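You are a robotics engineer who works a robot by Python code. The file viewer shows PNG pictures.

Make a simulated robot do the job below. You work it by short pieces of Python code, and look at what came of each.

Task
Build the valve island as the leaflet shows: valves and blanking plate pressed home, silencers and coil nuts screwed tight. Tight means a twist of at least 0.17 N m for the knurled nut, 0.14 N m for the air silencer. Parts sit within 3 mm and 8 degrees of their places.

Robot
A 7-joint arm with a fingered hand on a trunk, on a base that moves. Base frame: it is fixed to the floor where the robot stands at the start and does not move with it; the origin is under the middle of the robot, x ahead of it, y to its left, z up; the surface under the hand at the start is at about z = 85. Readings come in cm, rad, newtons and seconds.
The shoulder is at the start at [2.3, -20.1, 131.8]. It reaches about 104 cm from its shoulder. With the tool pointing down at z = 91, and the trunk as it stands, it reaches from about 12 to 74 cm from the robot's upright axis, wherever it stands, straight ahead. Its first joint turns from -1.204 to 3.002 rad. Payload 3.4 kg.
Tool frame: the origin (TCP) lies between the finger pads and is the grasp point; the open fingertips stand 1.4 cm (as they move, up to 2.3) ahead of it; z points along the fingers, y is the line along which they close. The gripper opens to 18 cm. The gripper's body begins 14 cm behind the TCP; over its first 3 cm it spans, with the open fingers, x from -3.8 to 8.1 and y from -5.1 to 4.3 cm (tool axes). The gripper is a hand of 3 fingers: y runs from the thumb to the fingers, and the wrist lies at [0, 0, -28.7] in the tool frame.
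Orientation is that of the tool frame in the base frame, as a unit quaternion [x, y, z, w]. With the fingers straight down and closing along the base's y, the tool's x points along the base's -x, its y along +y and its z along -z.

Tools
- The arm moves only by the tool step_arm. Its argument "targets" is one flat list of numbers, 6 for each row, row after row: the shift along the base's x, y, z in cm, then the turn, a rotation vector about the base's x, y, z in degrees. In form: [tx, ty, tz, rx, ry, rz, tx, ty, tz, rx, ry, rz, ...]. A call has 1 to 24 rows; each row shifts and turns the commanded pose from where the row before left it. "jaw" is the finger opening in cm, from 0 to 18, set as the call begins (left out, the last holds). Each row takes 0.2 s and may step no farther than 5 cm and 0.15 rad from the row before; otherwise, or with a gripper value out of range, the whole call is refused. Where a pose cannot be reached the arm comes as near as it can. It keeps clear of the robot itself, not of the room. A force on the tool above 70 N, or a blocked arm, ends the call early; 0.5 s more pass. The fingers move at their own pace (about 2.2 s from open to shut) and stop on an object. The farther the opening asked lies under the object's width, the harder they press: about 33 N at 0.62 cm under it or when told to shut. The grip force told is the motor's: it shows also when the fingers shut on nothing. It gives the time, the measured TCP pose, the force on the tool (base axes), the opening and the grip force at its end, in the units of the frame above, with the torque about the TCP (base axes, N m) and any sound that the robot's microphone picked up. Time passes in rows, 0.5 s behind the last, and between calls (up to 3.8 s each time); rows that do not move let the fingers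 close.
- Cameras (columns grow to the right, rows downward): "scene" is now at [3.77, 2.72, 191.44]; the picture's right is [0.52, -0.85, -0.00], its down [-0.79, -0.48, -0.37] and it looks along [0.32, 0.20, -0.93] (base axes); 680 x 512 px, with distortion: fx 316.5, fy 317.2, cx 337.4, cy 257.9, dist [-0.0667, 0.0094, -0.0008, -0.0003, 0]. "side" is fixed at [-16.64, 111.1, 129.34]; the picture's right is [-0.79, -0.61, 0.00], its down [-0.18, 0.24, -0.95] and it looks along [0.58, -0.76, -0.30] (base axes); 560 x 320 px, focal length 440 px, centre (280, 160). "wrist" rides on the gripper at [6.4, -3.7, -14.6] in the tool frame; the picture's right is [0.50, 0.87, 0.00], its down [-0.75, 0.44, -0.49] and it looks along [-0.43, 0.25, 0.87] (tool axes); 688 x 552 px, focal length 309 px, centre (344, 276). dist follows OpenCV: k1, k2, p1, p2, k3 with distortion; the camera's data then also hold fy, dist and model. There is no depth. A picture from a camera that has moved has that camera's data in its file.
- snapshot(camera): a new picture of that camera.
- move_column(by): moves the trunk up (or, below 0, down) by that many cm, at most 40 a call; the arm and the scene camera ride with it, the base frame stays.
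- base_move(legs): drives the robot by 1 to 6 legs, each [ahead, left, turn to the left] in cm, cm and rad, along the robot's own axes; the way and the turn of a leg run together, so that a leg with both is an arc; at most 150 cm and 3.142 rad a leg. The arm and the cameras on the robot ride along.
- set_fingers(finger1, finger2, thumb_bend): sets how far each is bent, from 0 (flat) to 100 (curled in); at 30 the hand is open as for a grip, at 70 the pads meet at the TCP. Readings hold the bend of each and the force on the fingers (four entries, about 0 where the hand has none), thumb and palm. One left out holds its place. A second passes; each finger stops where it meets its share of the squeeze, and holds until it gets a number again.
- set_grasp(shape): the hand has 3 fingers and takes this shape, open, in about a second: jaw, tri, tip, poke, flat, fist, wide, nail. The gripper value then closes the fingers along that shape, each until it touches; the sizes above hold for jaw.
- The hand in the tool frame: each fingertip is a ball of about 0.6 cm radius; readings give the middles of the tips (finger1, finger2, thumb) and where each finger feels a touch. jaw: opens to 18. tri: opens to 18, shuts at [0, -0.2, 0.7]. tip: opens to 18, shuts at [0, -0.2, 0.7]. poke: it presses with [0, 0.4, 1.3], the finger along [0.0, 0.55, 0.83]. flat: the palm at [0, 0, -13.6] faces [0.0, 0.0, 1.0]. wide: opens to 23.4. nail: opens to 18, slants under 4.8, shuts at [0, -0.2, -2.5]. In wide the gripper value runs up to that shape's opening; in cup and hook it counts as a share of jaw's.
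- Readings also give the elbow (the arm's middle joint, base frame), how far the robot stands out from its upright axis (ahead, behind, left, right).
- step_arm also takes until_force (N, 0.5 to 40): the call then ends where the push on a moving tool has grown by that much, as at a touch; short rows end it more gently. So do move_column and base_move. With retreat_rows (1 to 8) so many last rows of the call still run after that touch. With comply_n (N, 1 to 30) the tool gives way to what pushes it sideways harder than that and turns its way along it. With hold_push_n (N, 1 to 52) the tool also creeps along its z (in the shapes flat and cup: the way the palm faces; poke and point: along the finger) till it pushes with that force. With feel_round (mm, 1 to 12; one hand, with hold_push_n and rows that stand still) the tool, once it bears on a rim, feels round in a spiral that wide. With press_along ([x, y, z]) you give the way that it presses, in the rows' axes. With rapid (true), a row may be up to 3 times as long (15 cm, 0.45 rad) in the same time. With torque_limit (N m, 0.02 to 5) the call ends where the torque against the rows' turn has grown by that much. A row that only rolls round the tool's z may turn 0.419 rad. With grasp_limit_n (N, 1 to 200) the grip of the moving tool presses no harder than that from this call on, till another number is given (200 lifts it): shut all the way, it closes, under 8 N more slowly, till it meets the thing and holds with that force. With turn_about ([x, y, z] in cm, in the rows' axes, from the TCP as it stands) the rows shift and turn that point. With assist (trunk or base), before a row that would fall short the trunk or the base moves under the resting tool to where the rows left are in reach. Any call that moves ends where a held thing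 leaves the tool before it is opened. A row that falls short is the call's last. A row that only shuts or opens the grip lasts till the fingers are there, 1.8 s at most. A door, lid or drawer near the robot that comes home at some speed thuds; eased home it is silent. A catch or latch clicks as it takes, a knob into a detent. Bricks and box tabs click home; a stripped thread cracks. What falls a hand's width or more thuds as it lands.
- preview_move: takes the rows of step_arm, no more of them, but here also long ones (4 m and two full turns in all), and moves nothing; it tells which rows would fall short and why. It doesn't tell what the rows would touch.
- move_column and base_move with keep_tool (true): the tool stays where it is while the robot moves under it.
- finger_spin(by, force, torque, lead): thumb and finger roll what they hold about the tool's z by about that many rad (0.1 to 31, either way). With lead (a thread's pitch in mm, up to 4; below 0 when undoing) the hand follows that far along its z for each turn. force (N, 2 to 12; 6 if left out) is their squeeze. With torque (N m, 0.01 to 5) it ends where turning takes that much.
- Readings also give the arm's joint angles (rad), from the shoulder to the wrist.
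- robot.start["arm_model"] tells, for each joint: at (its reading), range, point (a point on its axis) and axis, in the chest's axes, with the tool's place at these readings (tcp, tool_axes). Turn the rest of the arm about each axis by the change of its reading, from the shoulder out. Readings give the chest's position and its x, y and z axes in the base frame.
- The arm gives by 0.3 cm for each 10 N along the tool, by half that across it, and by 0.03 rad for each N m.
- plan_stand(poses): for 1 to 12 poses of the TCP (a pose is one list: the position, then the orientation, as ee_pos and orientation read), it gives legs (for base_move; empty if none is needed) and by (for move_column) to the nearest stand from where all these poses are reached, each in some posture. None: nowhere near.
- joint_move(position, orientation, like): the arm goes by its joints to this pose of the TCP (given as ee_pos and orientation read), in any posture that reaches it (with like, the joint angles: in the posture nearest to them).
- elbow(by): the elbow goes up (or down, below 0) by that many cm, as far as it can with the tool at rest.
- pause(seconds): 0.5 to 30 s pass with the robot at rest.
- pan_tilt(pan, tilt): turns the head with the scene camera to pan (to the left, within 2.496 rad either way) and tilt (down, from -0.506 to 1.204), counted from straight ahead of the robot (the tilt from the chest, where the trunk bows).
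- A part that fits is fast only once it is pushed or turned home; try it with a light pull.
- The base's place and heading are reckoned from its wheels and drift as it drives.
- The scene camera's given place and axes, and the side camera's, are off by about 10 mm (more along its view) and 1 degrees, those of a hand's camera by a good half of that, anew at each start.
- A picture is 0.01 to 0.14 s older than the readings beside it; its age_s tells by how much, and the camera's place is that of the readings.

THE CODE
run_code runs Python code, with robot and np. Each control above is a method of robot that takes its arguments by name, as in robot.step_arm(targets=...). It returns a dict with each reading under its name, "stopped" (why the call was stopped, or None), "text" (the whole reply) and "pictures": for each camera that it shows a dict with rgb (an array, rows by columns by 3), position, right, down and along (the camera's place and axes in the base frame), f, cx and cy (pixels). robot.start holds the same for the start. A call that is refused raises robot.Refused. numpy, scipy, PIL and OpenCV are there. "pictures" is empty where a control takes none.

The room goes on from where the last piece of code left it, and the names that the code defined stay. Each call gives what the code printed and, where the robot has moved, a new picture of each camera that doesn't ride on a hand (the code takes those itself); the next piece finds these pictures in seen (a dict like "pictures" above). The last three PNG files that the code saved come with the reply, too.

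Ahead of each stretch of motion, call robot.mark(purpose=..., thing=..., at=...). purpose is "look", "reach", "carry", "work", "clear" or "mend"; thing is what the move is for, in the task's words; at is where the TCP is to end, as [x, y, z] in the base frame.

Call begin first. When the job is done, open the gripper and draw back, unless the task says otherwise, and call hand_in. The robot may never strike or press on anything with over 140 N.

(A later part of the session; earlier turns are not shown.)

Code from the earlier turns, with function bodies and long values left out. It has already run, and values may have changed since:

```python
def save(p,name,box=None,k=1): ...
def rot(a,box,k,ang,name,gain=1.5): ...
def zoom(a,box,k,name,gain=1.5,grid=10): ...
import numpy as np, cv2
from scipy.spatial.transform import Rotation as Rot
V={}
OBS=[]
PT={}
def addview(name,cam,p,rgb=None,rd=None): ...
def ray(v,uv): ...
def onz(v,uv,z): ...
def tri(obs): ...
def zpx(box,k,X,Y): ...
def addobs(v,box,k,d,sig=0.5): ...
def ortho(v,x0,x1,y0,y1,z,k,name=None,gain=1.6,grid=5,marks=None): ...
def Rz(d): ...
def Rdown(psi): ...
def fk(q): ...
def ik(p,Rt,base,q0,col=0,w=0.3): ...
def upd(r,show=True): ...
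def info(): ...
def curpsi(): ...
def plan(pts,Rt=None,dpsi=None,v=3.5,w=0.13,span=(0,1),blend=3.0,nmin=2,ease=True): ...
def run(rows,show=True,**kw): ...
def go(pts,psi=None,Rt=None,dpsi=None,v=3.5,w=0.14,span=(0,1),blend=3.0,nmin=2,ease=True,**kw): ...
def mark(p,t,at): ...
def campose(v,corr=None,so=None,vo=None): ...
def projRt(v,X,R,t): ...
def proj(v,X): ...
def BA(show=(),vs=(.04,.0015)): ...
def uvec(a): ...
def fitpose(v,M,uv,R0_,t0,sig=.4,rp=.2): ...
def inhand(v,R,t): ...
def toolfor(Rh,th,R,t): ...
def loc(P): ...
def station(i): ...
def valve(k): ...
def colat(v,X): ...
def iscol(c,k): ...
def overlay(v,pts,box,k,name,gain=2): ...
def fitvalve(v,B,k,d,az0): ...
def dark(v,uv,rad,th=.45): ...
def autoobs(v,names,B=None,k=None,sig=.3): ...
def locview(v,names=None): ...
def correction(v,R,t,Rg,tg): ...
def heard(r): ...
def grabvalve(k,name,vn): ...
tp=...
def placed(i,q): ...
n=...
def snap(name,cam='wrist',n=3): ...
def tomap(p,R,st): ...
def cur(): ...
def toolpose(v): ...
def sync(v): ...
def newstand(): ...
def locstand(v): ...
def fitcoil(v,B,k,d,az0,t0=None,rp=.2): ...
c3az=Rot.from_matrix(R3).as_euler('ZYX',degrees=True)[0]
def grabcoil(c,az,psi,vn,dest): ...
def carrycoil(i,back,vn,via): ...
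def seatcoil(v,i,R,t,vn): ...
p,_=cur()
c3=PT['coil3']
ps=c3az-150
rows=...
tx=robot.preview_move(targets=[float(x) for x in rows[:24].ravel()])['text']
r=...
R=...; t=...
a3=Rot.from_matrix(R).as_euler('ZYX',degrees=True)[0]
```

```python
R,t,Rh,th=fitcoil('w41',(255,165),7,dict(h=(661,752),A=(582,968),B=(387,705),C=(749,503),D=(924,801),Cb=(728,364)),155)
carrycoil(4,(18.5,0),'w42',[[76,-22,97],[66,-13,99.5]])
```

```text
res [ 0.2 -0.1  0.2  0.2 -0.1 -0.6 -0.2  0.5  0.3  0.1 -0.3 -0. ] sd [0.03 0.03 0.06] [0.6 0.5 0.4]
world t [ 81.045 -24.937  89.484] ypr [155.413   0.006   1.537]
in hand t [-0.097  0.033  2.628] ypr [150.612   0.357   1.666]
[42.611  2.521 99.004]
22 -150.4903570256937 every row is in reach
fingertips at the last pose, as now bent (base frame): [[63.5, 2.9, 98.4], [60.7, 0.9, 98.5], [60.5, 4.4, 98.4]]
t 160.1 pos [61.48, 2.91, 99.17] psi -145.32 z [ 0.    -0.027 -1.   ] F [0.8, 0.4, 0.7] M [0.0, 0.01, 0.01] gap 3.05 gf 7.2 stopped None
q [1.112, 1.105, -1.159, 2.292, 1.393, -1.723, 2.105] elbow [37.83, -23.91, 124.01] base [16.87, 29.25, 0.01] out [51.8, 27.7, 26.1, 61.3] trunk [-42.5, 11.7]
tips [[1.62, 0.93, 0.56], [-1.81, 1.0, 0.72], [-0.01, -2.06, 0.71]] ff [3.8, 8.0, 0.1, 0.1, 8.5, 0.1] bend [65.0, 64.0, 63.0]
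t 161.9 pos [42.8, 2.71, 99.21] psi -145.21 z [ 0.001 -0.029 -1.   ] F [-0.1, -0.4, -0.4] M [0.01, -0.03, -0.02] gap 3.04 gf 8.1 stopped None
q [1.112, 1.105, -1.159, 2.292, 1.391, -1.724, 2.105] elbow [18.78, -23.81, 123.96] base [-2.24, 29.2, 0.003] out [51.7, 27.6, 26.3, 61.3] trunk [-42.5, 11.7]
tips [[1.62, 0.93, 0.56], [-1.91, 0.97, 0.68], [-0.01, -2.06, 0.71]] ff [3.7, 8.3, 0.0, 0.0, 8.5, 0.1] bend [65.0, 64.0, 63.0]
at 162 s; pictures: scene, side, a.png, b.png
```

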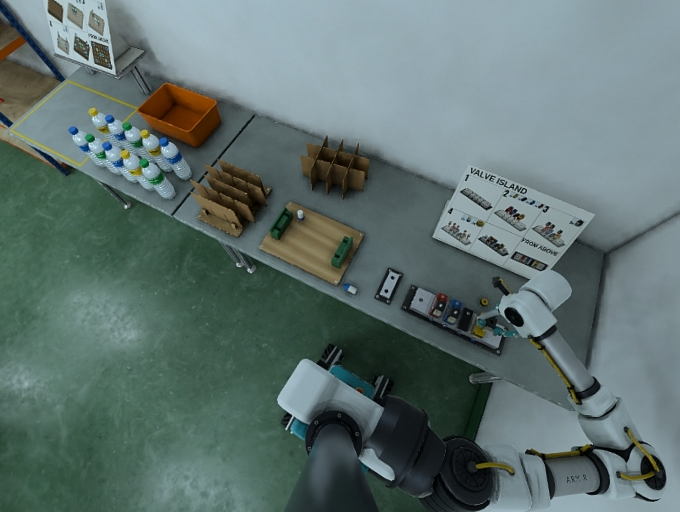

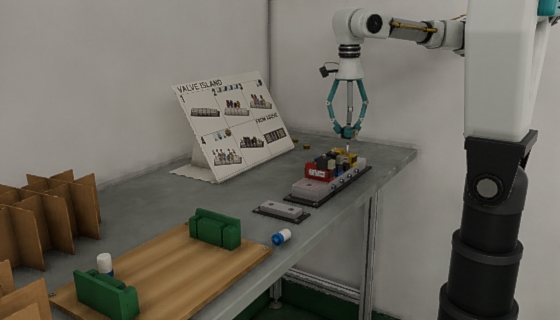

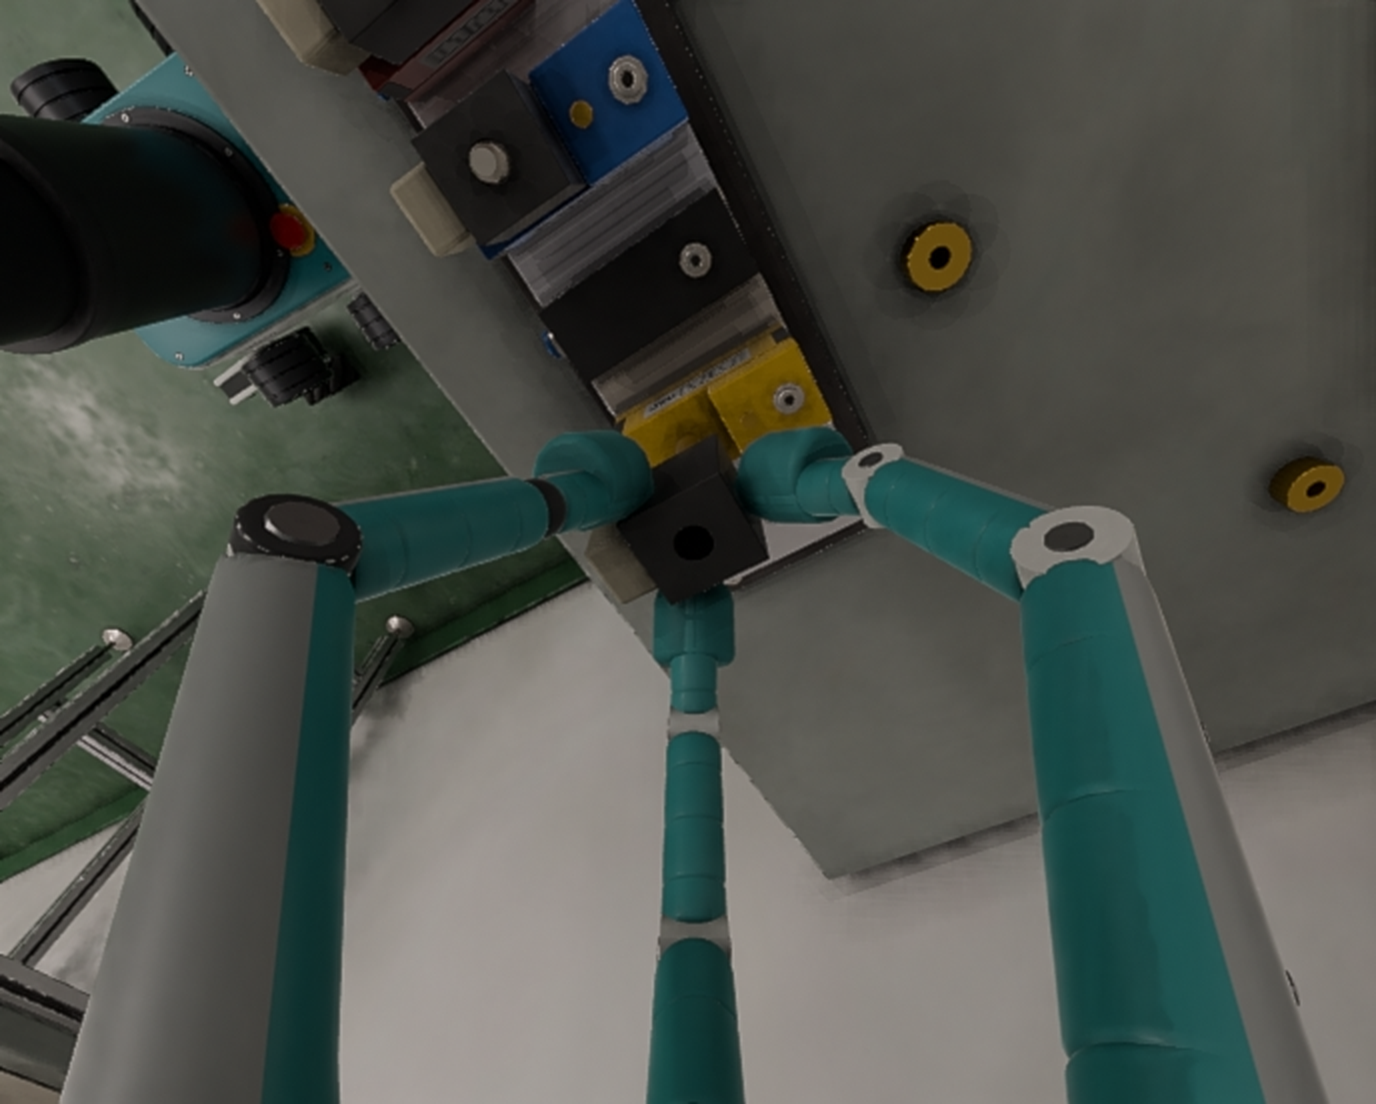

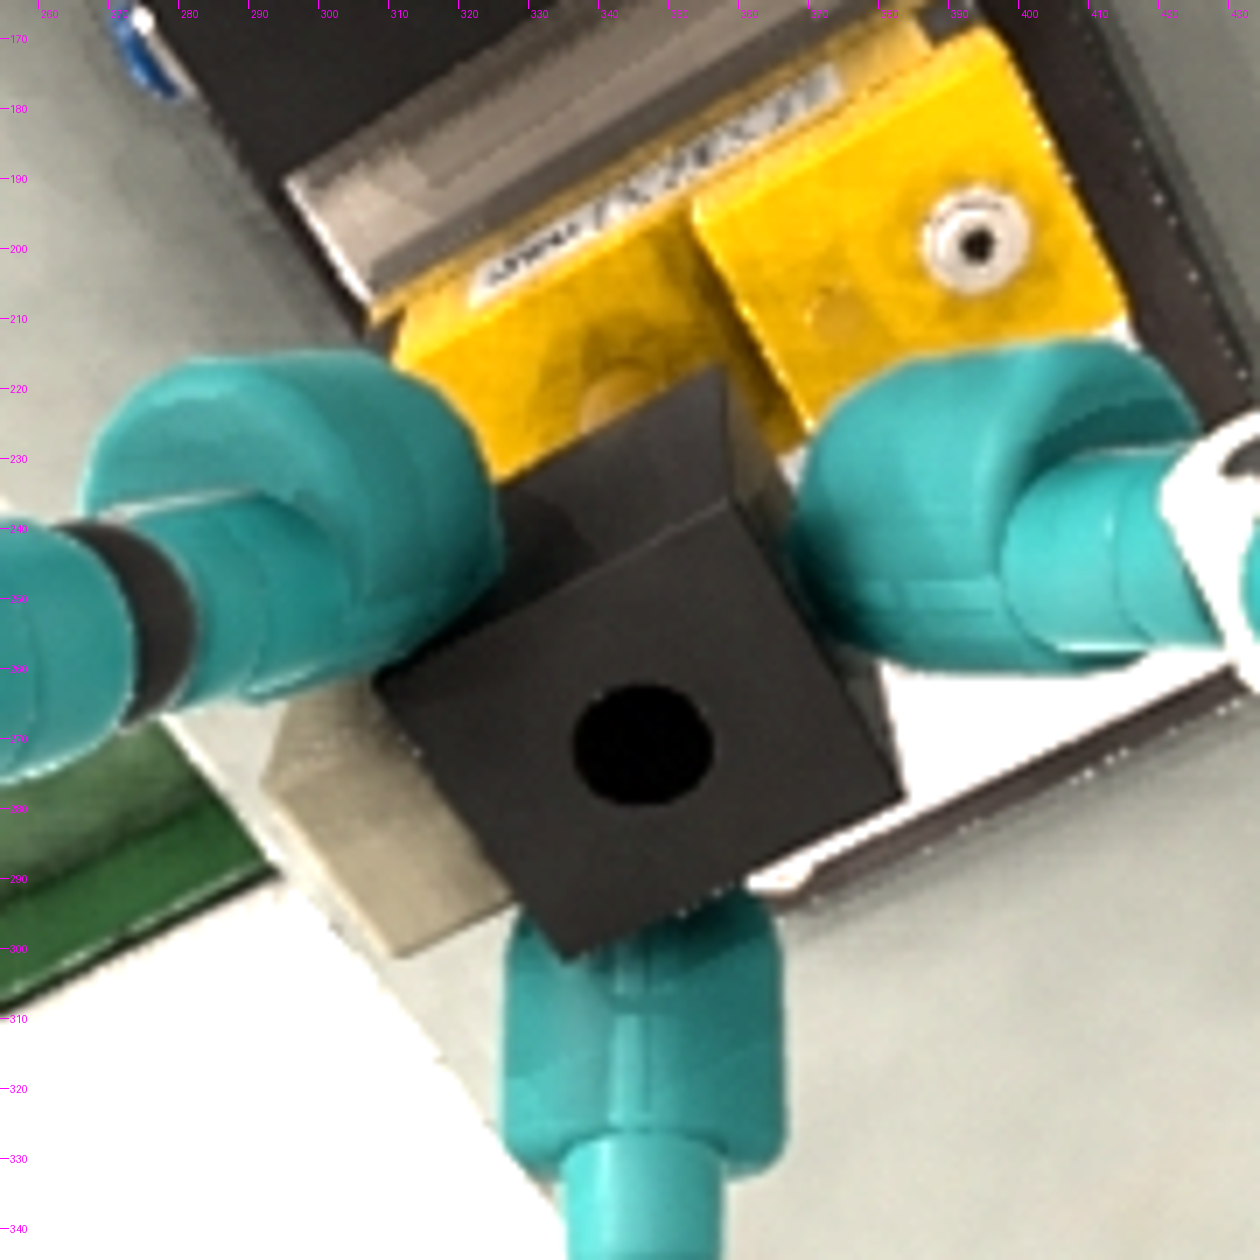

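```python
autoobs('w42',dict(Bs=(628,78),Ks=(696,261),Ys=(789,400),nut1=(940,257),nut2=(1315,488)))
PT['Bst']=placed(2,[-1.2,0,6.88]); addobs('w42',(0,0),2,dict(Bst=(484,162)),.8)
locstand('w42')
R,t,Rh,th=fitcoil('w42',(255,165),7,dict(h=(643,745),A=(567,965),B=(373,688),C=(731,500),D=(907,798),Cb=(722,362)),5)
seatcoil('w42',4,R,t,'w43')
```

```text
[('Bs', [-0.3, 0.6]), ('Ks', [-0.3, -0.2]), ('Ys', [0.2, 0.2]), ('nut1', [-0.0, 0.3]), ('nut2', [0.4, 0.6])]
stand off [ 0.039 -0.077 -0.004] view [ 0.005  0.002  0.161  0.001  0.001 -0.   ] [('Bs', 0.5), ('Ks', 0.6), ('Ys', 0.3), ('nut1', 0.2), ('nut2', 0.1), ('Bst', 0.3)]
res [ 0.3 -0.1 -0.1 -0.4 -0.2  0.1 -0.1 -0.   0.2  0.3 -0.1  0.2] sd [0.03 0.04 0.06] [0.5 0.5 0.4]
world t [42.821  2.504 96.466] ypr [ 4.97  -0.764 -1.366]
in hand t [-0.135  0.007  2.704] ypr [150.354  -0.679   0.224]
[0.26  0.118 1.287]
[-0.207 -0.201 -0.986] [ 1.295  0.879 -0.003]
t 162.9 pos [42.81, 2.49, 98.1] psi -145.09 z [-0.011 -0.006 -1.   ] F [-0.7, -0.5, 0.0] M [-0.03, -0.03, 0.0] gap 3.04 gf 8.9 stopped None
t 167.4 pos [42.62, 2.43, 94.25] psi -145.09 z [-0.011 -0.006 -1.   ] F [-0.3, 0.3, 1.2] M [0.01, -0.02, -0.02] gap 3.05 gf 7.8 stopped stopped in row 20: the force on the tool changed by as much as was asked; the commanded pose now lies on the row's line, as far along as the tool got
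[]
q [1.019, 1.11, -1.196, 2.255, 1.306, -1.63, 2.061] elbow [18.0, -23.99, 122.28] base [-2.23, 29.2, 0.003] out [51.6, 27.6, 26.3, 61.4] trunk [-42.5, 11.7]
tips [[1.62, 0.93, 0.56], [-1.91, 0.97, 0.68], [-0.01, -2.06, 0.71]] ff [3.6, 8.4, 0.0, 0.0, 9.0, 0.0] bend [65.0, 64.0, 63.0]
at 167 s; pictures: scene, side, b.png
```

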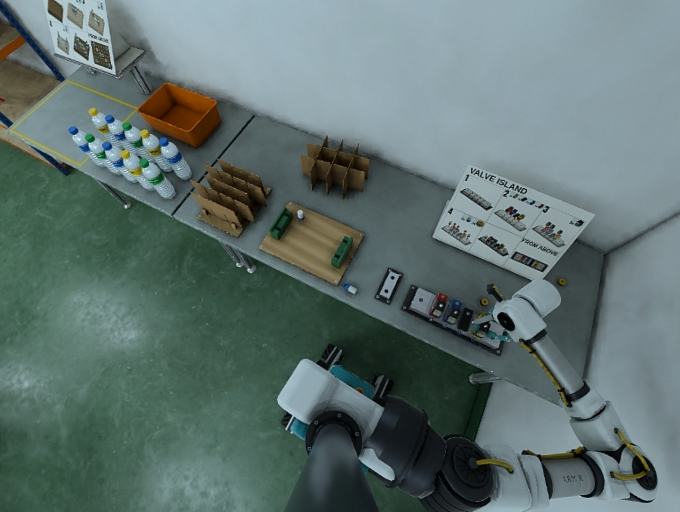

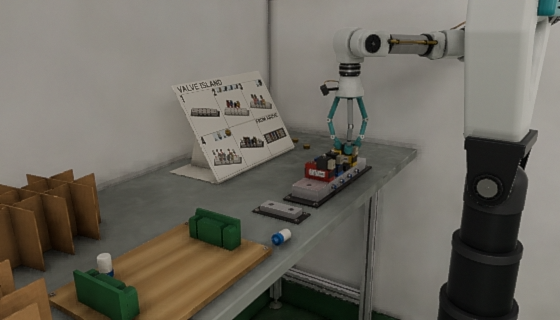

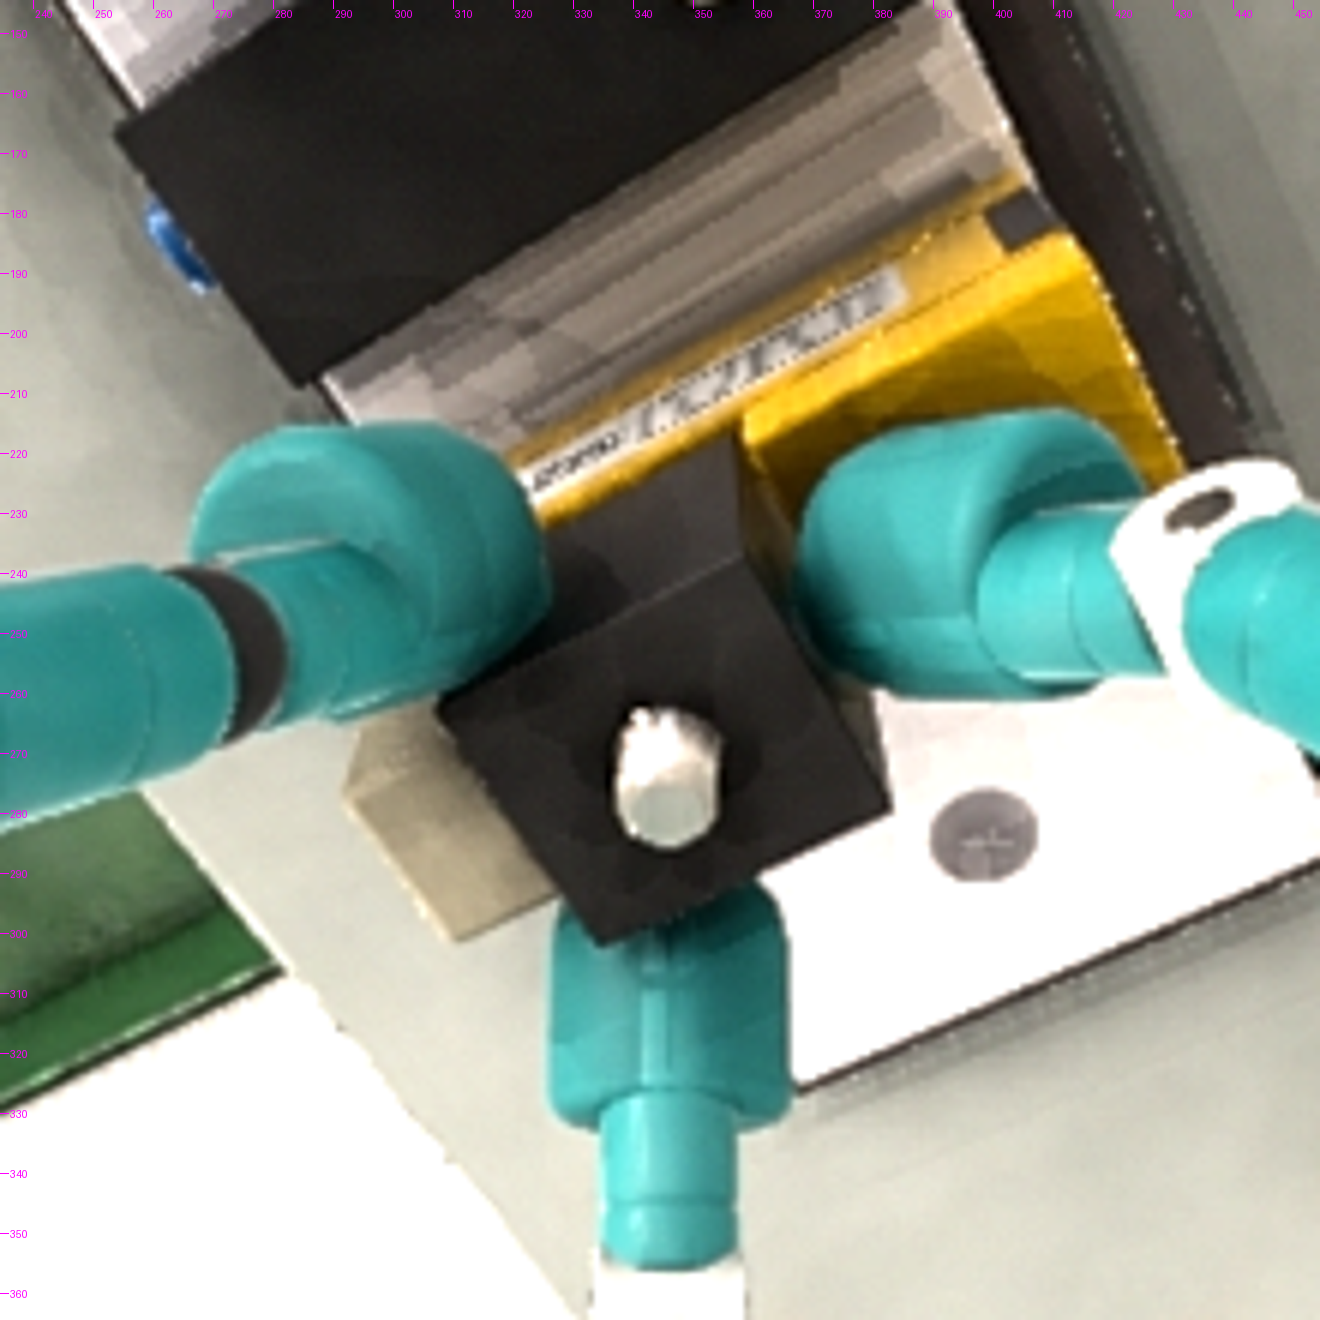

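```python
p,_=cur()
mark('clear','coil',[p[0],p[1],98.5])
run([[0,0,0.1,0,0,0],[0]*6],jaw=4.2)
n1=PT['nut1']; mark('reach','knurled nut',[n1[0],n1[1],86.5])
p,_=cur()
rows=plan([[p[0],p[1],99],[n1[0],n1[1],98],[n1[0],n1[1],89.5]],Rdown(-25),-25-curpsi(),blend=3.5,w=.148,span=(.1,1)); print(len(rows))
r=run(rows); info()
snap('w44'); save(V['w44'],'a.png',k=2); zoom(V['w44'],(295,185,405,295),10,'b.png',2)
```

```text
t 169.1 pos [42.83, 2.38, 94.1] psi -145.09 z [-0.011 -0.006 -1.   ] F [-0.1, -0.3, -0.5] M [-0.03, -0.03, -0.02] gap 4.27 gf 0.0 stopped None
18
t 173.2 pos [54.05, 3.46, 89.6] psi -25.18 z [-0.006  0.001 -1.   ] F [0.2, -0.1, -1.1] M [0.01, 0.01, -0.01] gap 4.19 gf 0.0 stopped None
q [1.134, 0.89, -1.339, 1.841, 1.272, -1.532, -0.199] elbow [24.87, -18.57, 121.1] base [-2.23, 29.2, 0.003] out [63.4, 27.6, 26.3, 56.4] trunk [-42.5, 11.7]
tips [[2.45, 1.33, 0.76], [-2.34, 1.23, 0.82], [0.02, -2.71, 0.76]] ff [0.0, 0.0, 0.0, 0.1, 0.0, 0.0] bend [61.0, 61.0, 60.0]
at 173 s; pictures: scene, side, a.png, b.png
```

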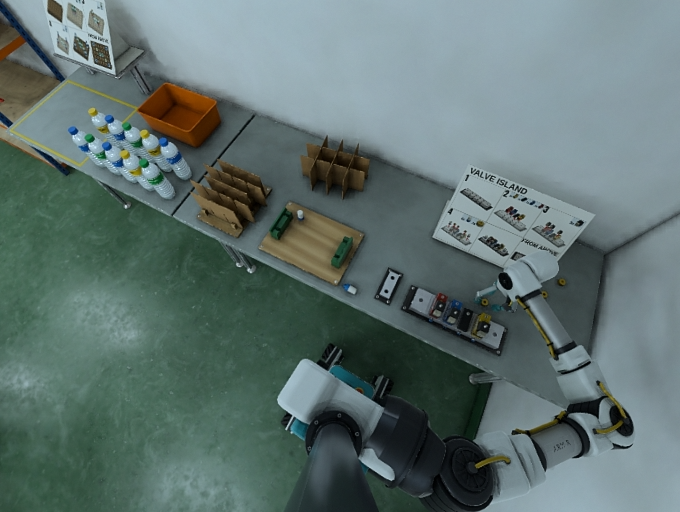

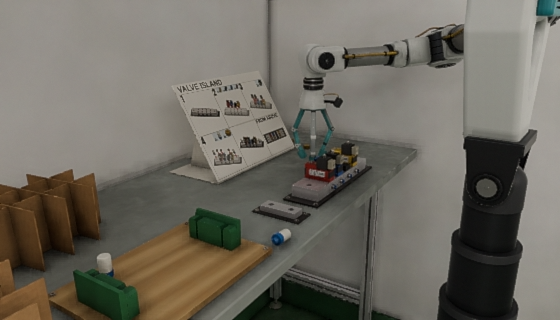

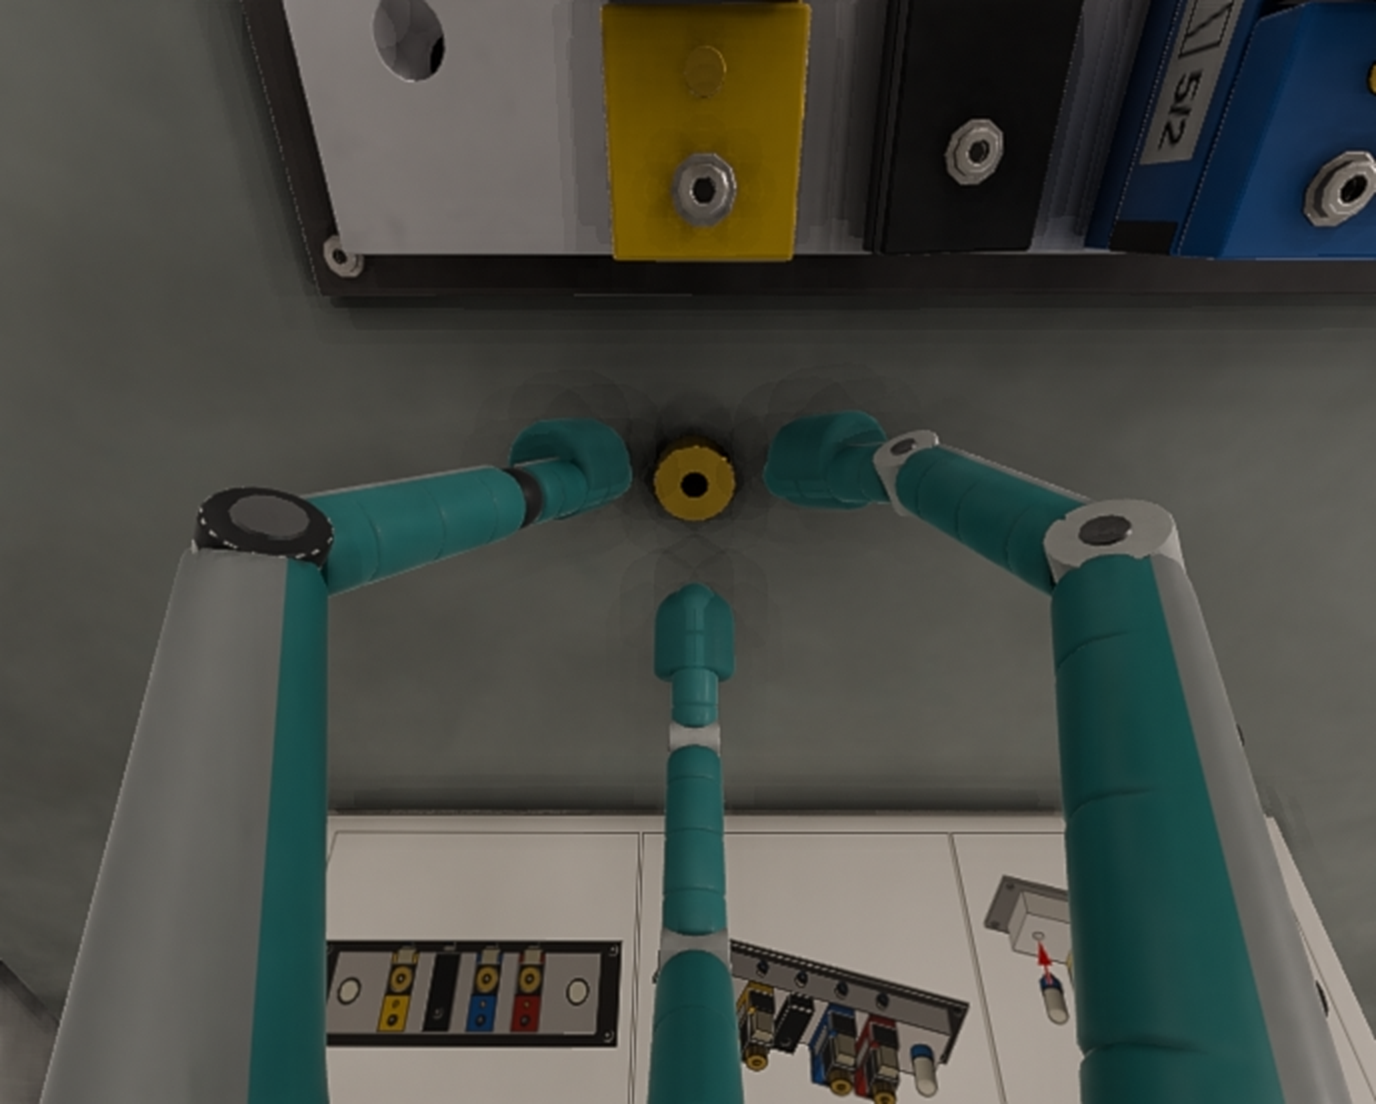

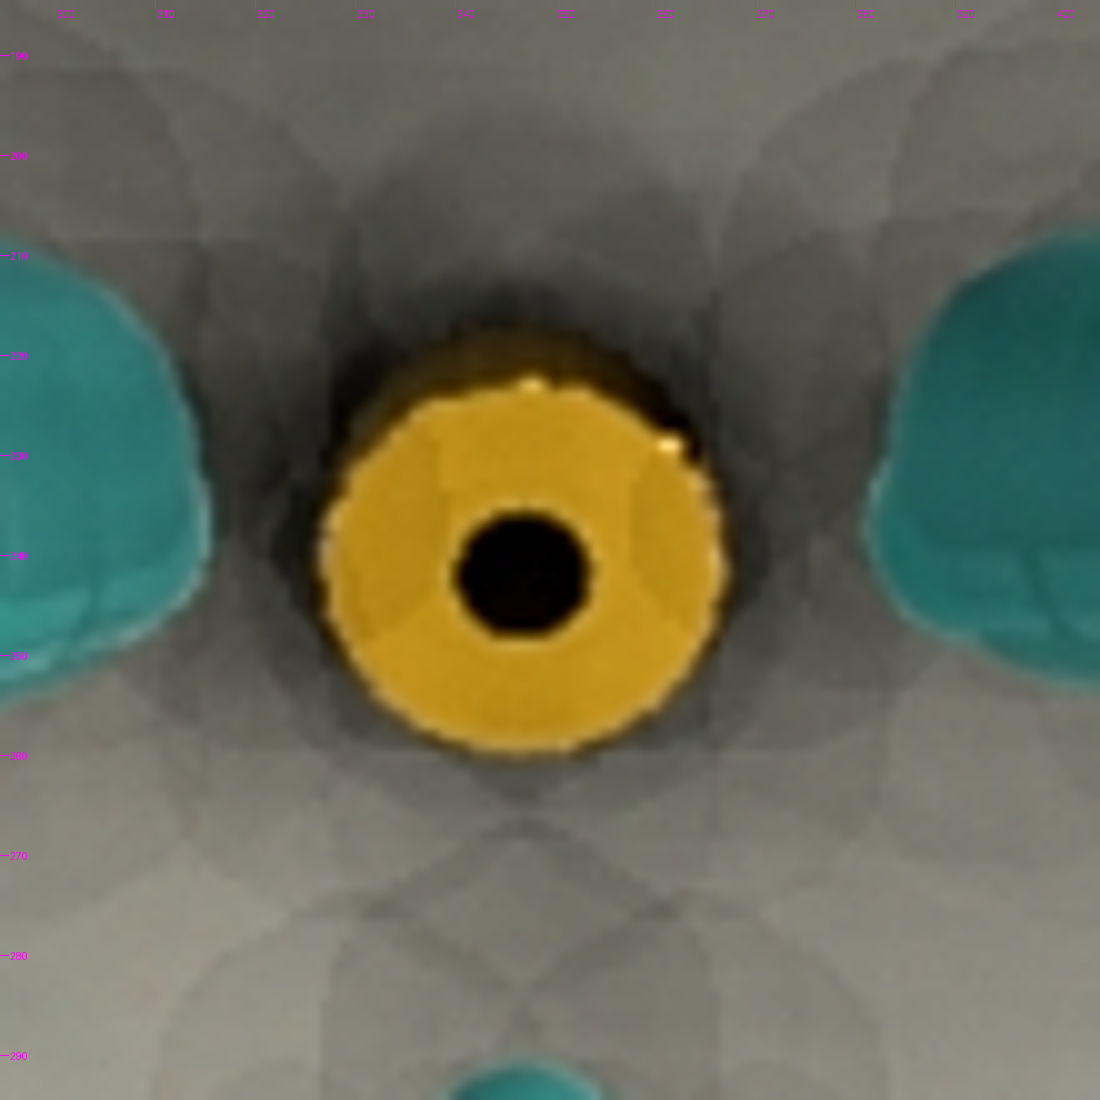

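```python
import inspect
info()
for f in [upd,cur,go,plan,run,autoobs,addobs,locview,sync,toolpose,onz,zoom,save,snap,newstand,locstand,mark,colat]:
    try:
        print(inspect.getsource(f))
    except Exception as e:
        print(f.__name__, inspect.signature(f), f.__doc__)
save(V['w44'],'a.png',k=2)
```

```text
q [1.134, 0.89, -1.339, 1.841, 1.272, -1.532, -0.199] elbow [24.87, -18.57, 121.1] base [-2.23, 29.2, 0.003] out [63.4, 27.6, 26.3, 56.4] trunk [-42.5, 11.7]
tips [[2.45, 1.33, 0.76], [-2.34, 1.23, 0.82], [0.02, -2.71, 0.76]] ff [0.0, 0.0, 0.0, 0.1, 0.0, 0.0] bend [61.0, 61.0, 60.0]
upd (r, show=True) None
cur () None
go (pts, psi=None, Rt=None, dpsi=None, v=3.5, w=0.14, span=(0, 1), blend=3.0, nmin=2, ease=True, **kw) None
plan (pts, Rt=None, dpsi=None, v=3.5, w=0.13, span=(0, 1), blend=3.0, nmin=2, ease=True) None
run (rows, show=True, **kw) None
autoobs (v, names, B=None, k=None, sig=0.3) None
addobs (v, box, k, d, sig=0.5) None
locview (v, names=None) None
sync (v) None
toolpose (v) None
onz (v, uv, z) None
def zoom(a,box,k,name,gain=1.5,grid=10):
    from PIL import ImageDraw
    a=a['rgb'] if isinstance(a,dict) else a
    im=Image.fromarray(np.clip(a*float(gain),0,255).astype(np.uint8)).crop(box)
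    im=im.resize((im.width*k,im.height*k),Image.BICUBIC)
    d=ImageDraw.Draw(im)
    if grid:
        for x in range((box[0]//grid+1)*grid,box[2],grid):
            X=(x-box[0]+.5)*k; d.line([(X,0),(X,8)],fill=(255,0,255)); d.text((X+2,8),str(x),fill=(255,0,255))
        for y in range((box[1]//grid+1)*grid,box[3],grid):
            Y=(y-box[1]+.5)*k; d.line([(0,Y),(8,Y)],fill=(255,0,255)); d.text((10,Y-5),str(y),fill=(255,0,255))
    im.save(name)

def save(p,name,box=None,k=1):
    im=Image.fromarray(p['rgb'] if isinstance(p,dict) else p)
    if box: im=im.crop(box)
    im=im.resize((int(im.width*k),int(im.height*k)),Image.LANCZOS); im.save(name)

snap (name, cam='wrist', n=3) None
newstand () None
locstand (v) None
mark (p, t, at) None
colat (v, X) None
at 173 s; pictures: a.png
```

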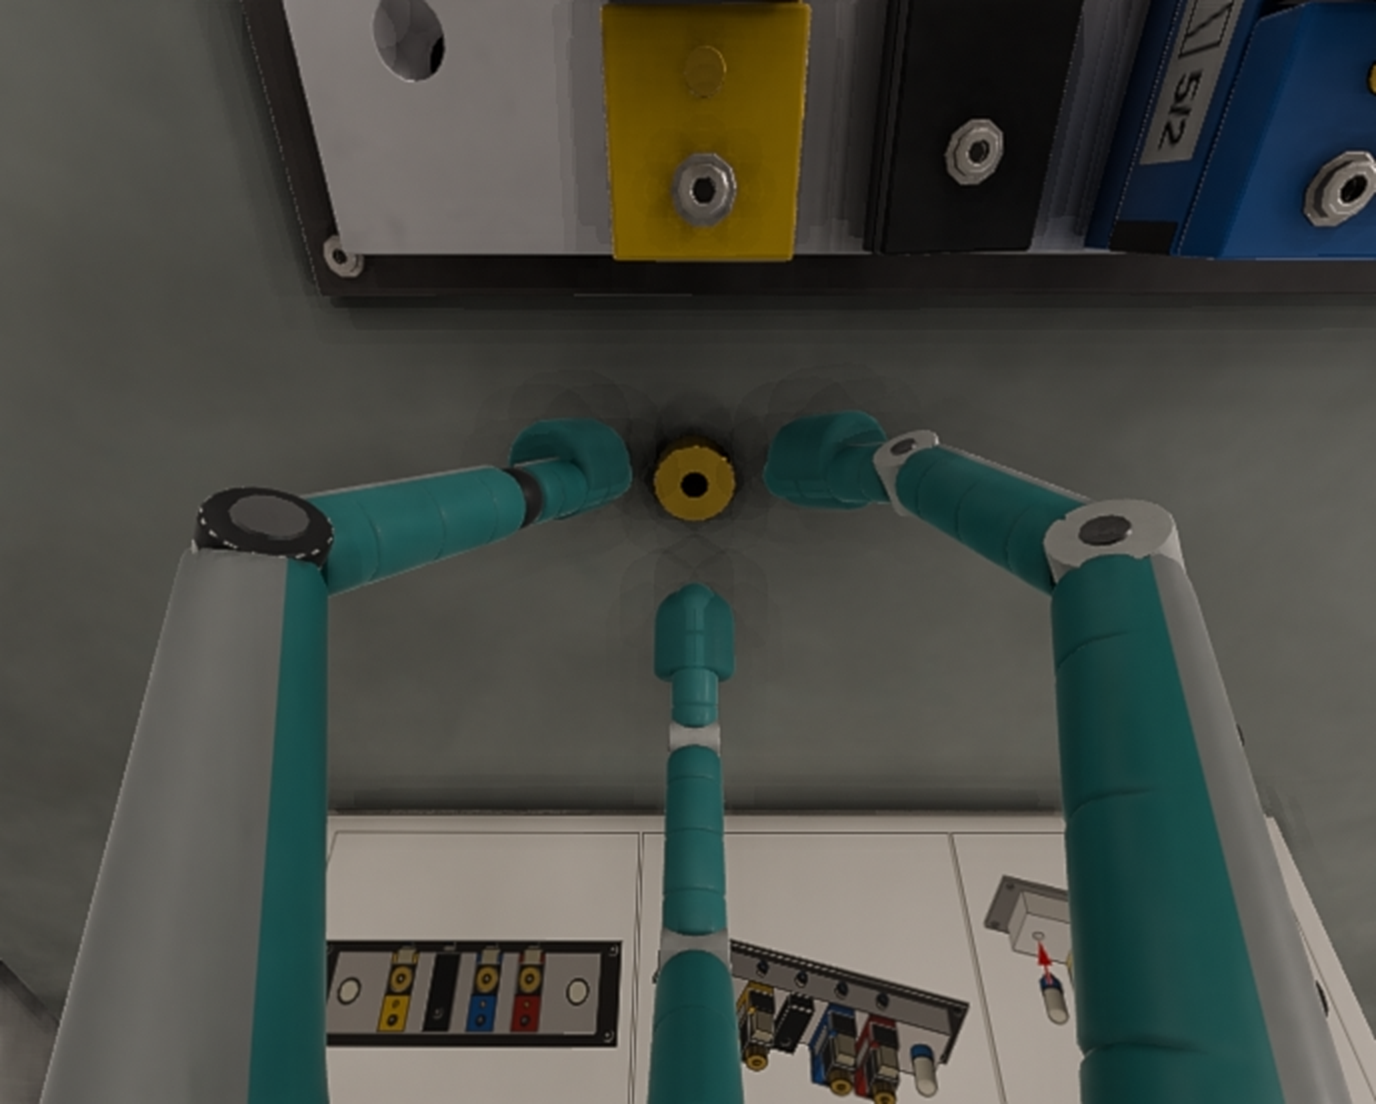

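```python
print({k:np.round(v,2).tolist() for k,v in PT.items()})
v=V['w44']
print(v.keys())
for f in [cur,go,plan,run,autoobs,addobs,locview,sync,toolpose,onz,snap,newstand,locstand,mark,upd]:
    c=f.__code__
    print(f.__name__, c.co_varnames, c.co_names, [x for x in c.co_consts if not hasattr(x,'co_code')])
print(cur())
```

```text
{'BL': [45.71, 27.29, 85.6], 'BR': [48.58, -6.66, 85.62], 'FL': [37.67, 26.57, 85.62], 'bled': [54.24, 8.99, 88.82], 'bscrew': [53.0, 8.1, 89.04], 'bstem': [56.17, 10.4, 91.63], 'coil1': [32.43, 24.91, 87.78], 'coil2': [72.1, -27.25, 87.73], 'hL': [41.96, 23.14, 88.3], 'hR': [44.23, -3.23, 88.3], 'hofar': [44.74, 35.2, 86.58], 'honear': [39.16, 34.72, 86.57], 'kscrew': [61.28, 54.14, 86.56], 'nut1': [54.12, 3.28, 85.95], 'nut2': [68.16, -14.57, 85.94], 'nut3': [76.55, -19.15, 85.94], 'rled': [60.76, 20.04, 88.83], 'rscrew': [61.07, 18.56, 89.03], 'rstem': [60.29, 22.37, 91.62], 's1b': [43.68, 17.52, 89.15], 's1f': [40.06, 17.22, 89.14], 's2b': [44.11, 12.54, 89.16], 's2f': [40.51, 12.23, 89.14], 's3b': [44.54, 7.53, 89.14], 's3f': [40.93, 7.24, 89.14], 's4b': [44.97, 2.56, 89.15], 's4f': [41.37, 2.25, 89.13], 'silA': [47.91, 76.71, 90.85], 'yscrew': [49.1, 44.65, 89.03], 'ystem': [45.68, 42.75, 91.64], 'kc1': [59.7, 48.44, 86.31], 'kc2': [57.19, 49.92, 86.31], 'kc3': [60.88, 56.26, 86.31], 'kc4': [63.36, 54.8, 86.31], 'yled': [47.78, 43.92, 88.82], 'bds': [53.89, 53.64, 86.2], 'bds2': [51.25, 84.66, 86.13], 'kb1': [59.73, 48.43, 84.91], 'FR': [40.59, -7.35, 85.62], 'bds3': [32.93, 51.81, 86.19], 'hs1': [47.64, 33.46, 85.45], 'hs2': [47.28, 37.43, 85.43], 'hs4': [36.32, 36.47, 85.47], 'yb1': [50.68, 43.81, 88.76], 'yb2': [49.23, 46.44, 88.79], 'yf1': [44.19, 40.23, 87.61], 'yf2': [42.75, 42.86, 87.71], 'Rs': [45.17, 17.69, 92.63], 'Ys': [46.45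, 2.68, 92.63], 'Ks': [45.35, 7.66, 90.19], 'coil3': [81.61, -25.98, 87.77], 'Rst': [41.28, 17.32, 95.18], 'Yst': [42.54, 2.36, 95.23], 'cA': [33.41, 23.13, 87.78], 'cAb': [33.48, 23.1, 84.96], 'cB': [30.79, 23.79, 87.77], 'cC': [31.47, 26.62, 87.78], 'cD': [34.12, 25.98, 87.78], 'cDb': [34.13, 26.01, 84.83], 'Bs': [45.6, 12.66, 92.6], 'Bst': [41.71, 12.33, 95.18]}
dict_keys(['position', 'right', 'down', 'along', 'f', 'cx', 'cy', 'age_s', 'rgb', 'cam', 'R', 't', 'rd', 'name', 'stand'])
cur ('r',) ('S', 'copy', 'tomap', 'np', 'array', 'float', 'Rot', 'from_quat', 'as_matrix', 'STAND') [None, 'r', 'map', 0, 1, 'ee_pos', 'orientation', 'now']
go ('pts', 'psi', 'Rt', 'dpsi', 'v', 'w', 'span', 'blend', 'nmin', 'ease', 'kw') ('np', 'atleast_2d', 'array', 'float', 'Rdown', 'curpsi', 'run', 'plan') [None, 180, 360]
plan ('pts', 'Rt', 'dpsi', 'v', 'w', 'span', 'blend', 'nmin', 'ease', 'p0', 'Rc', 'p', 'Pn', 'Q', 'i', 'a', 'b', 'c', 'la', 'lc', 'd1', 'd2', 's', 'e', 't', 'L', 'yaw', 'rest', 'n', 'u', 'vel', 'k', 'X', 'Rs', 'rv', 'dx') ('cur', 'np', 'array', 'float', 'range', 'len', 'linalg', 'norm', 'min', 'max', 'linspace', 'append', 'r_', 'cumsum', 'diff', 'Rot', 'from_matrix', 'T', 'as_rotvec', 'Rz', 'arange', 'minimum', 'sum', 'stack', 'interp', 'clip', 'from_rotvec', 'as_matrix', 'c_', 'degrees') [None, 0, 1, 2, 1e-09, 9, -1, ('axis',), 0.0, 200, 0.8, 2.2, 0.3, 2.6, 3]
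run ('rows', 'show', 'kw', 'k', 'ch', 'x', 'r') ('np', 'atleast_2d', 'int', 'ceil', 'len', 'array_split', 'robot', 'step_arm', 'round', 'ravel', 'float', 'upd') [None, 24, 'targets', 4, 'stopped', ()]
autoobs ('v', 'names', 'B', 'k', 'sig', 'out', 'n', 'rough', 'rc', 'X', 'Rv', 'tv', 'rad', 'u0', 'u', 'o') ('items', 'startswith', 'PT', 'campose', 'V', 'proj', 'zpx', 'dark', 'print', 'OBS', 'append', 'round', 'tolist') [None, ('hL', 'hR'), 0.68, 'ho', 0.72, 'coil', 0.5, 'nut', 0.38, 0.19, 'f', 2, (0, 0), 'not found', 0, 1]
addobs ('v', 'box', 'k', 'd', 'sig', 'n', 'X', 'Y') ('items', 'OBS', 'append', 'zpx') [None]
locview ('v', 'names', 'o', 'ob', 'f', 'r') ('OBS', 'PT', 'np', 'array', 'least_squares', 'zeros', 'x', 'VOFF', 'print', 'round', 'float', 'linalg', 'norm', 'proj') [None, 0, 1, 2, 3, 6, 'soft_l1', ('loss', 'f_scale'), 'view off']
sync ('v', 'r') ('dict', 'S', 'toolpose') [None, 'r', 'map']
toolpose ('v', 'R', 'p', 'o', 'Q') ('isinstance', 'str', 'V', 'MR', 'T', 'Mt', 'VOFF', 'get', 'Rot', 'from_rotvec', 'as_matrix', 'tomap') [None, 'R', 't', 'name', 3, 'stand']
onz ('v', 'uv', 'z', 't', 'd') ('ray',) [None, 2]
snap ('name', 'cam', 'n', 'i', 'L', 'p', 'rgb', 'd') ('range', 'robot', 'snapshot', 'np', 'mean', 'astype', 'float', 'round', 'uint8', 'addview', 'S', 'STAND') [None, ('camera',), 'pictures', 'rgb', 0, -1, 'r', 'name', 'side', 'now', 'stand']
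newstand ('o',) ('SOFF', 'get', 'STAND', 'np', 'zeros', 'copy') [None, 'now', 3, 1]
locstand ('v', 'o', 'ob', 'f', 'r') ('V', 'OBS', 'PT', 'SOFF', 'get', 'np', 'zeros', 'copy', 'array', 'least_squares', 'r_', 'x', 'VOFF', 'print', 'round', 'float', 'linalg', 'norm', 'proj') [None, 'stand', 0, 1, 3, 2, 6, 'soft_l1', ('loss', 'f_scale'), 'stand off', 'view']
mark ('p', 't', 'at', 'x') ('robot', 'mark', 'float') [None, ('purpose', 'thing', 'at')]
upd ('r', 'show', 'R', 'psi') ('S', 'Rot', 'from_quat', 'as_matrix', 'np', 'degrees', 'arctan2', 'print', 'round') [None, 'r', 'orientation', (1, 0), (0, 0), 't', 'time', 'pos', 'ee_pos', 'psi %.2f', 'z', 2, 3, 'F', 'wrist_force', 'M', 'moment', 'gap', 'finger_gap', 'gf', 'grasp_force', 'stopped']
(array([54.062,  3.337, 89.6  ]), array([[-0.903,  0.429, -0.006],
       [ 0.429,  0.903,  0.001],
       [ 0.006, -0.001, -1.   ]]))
at 173 s; pictures: none, as the robot has not moved
```

```python
v=V['w44']
autoobs(v,{'Ys':(704,190),'Ks':(979,151),'Bs':(1354,188),'BR':(339,257),'nut1':(694,485)})
locview(v)
tp=toolpose(v); print(tp)
n=onz(v,zpx((295,185),10,523,574),85.95); print(n)
print('nut in tool',tp[1].T@(n-tp[0]) if tp[0].shape==(3,) else None)
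print(cur()[0])
```

```text
Traceback (most recent call last):
  File "code76", line 2, in <module>
    autoobs(v,{'Ys':(704,190),'Ks':(979,151),'Bs':(1354,188),'BR':(339,257),'nut1':(694,485)})
    ~~~~~~~^^^^^^^^^^^^^^^^^^^^^^^^^^^^^^^^^^^^^^^^^^^^^^^^^^^^^^^^^^^^^^^^^^^^^^^^^^^^^^^^^^^
TypeError: unhashable type: 'dict'
at 173 s; pictures: none, as the robot has not moved
```

```python
print(autoobs('w44',{'Ys':(704,190),'Ks':(979,151),'Bs':(1354,188),'BR':(339,257),'nut1':(694,485)}))
locview('w44')
tp=toolpose('w44'); print(tp)
try:
    n=onz('w44',zpx((295,185),10,523,574),85.95)
except Exception as e:
    print(e); n=onz(V['w44'],zpx((295,185),10,523,574),85.95)
print(n)
print(cur()[0])
```

```text
Bs not found
[('Ys', [0.1, 0.1]), ('Ks', [0.2, 0.3]), ('BR', [0.3, -0.2]), ('nut1', [0.3, 0.0])]
None
view off [-0.097 -0.185 -0.123 -0.    -0.003  0.001] [('Ys', 0.1), ('Ks', 0.2), ('BR', 0.1), ('nut1', 0.4)]
(array([53.985,  3.312, 89.514]), array([[-0.904,  0.427, -0.004],
       [ 0.427,  0.904,  0.005],
       [ 0.005,  0.003, -1.   ]]))
[54.099  3.259 85.95 ]
[54.062  3.337 89.6  ]
at 173 s; pictures: none, as the robot has not moved
```

```python
sync('w44')
p,R=cur(); print(p)
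mark('reach','knurled nut',[54.15,3.4,86.5])
rows=[[0.06,-0.03,-1.0,0,0,0],[0.06,-0.03,-1.0,0,0,0],[0,0,-0.5,0,0,0],[0,0,-0.25,0,0,0],[0,0,-0.2,0,0,0],[0,0,-0.15,0,0,0],[0,0,-0.15,0,0,0],[0,0,-0.15,0,0,0]]
r=run(rows,until_force=2.5,jaw=3.8)
info()
snap('w45'); save(V['w45'],'a.png',k=2)
```

```text
[53.985  3.312 89.514]
t 175.8 pos [54.14, 3.39, 86.42] psi -25.29 z [-0.004  0.001 -1.   ] F [-0.4, -0.2, 0.7] M [0.02, 0.02, 0.0] gap 3.83 gf 0.0 stopped stopped in row 8: the force on the tool changed by as much as was asked; the commanded pose now lies on the row's line, as far along as the tool got
q [1.091, 0.873, -1.356, 1.799, 1.23, -1.484, -0.215] elbow [24.65, -18.36, 119.42] base [-2.23, 29.2, 0.003] out [63.4, 27.6, 26.3, 55.9] trunk [-42.5, 11.7]
tips [[2.2, 1.3, 0.73], [-2.16, 1.27, 0.67], [-0.01, -2.62, 0.67]] ff [0.4, 0.6, 0.0, 0.0, 0.1, 0.0] bend [62.0, 62.0, 61.0]
at 176 s; pictures: scene, side, a.png
```

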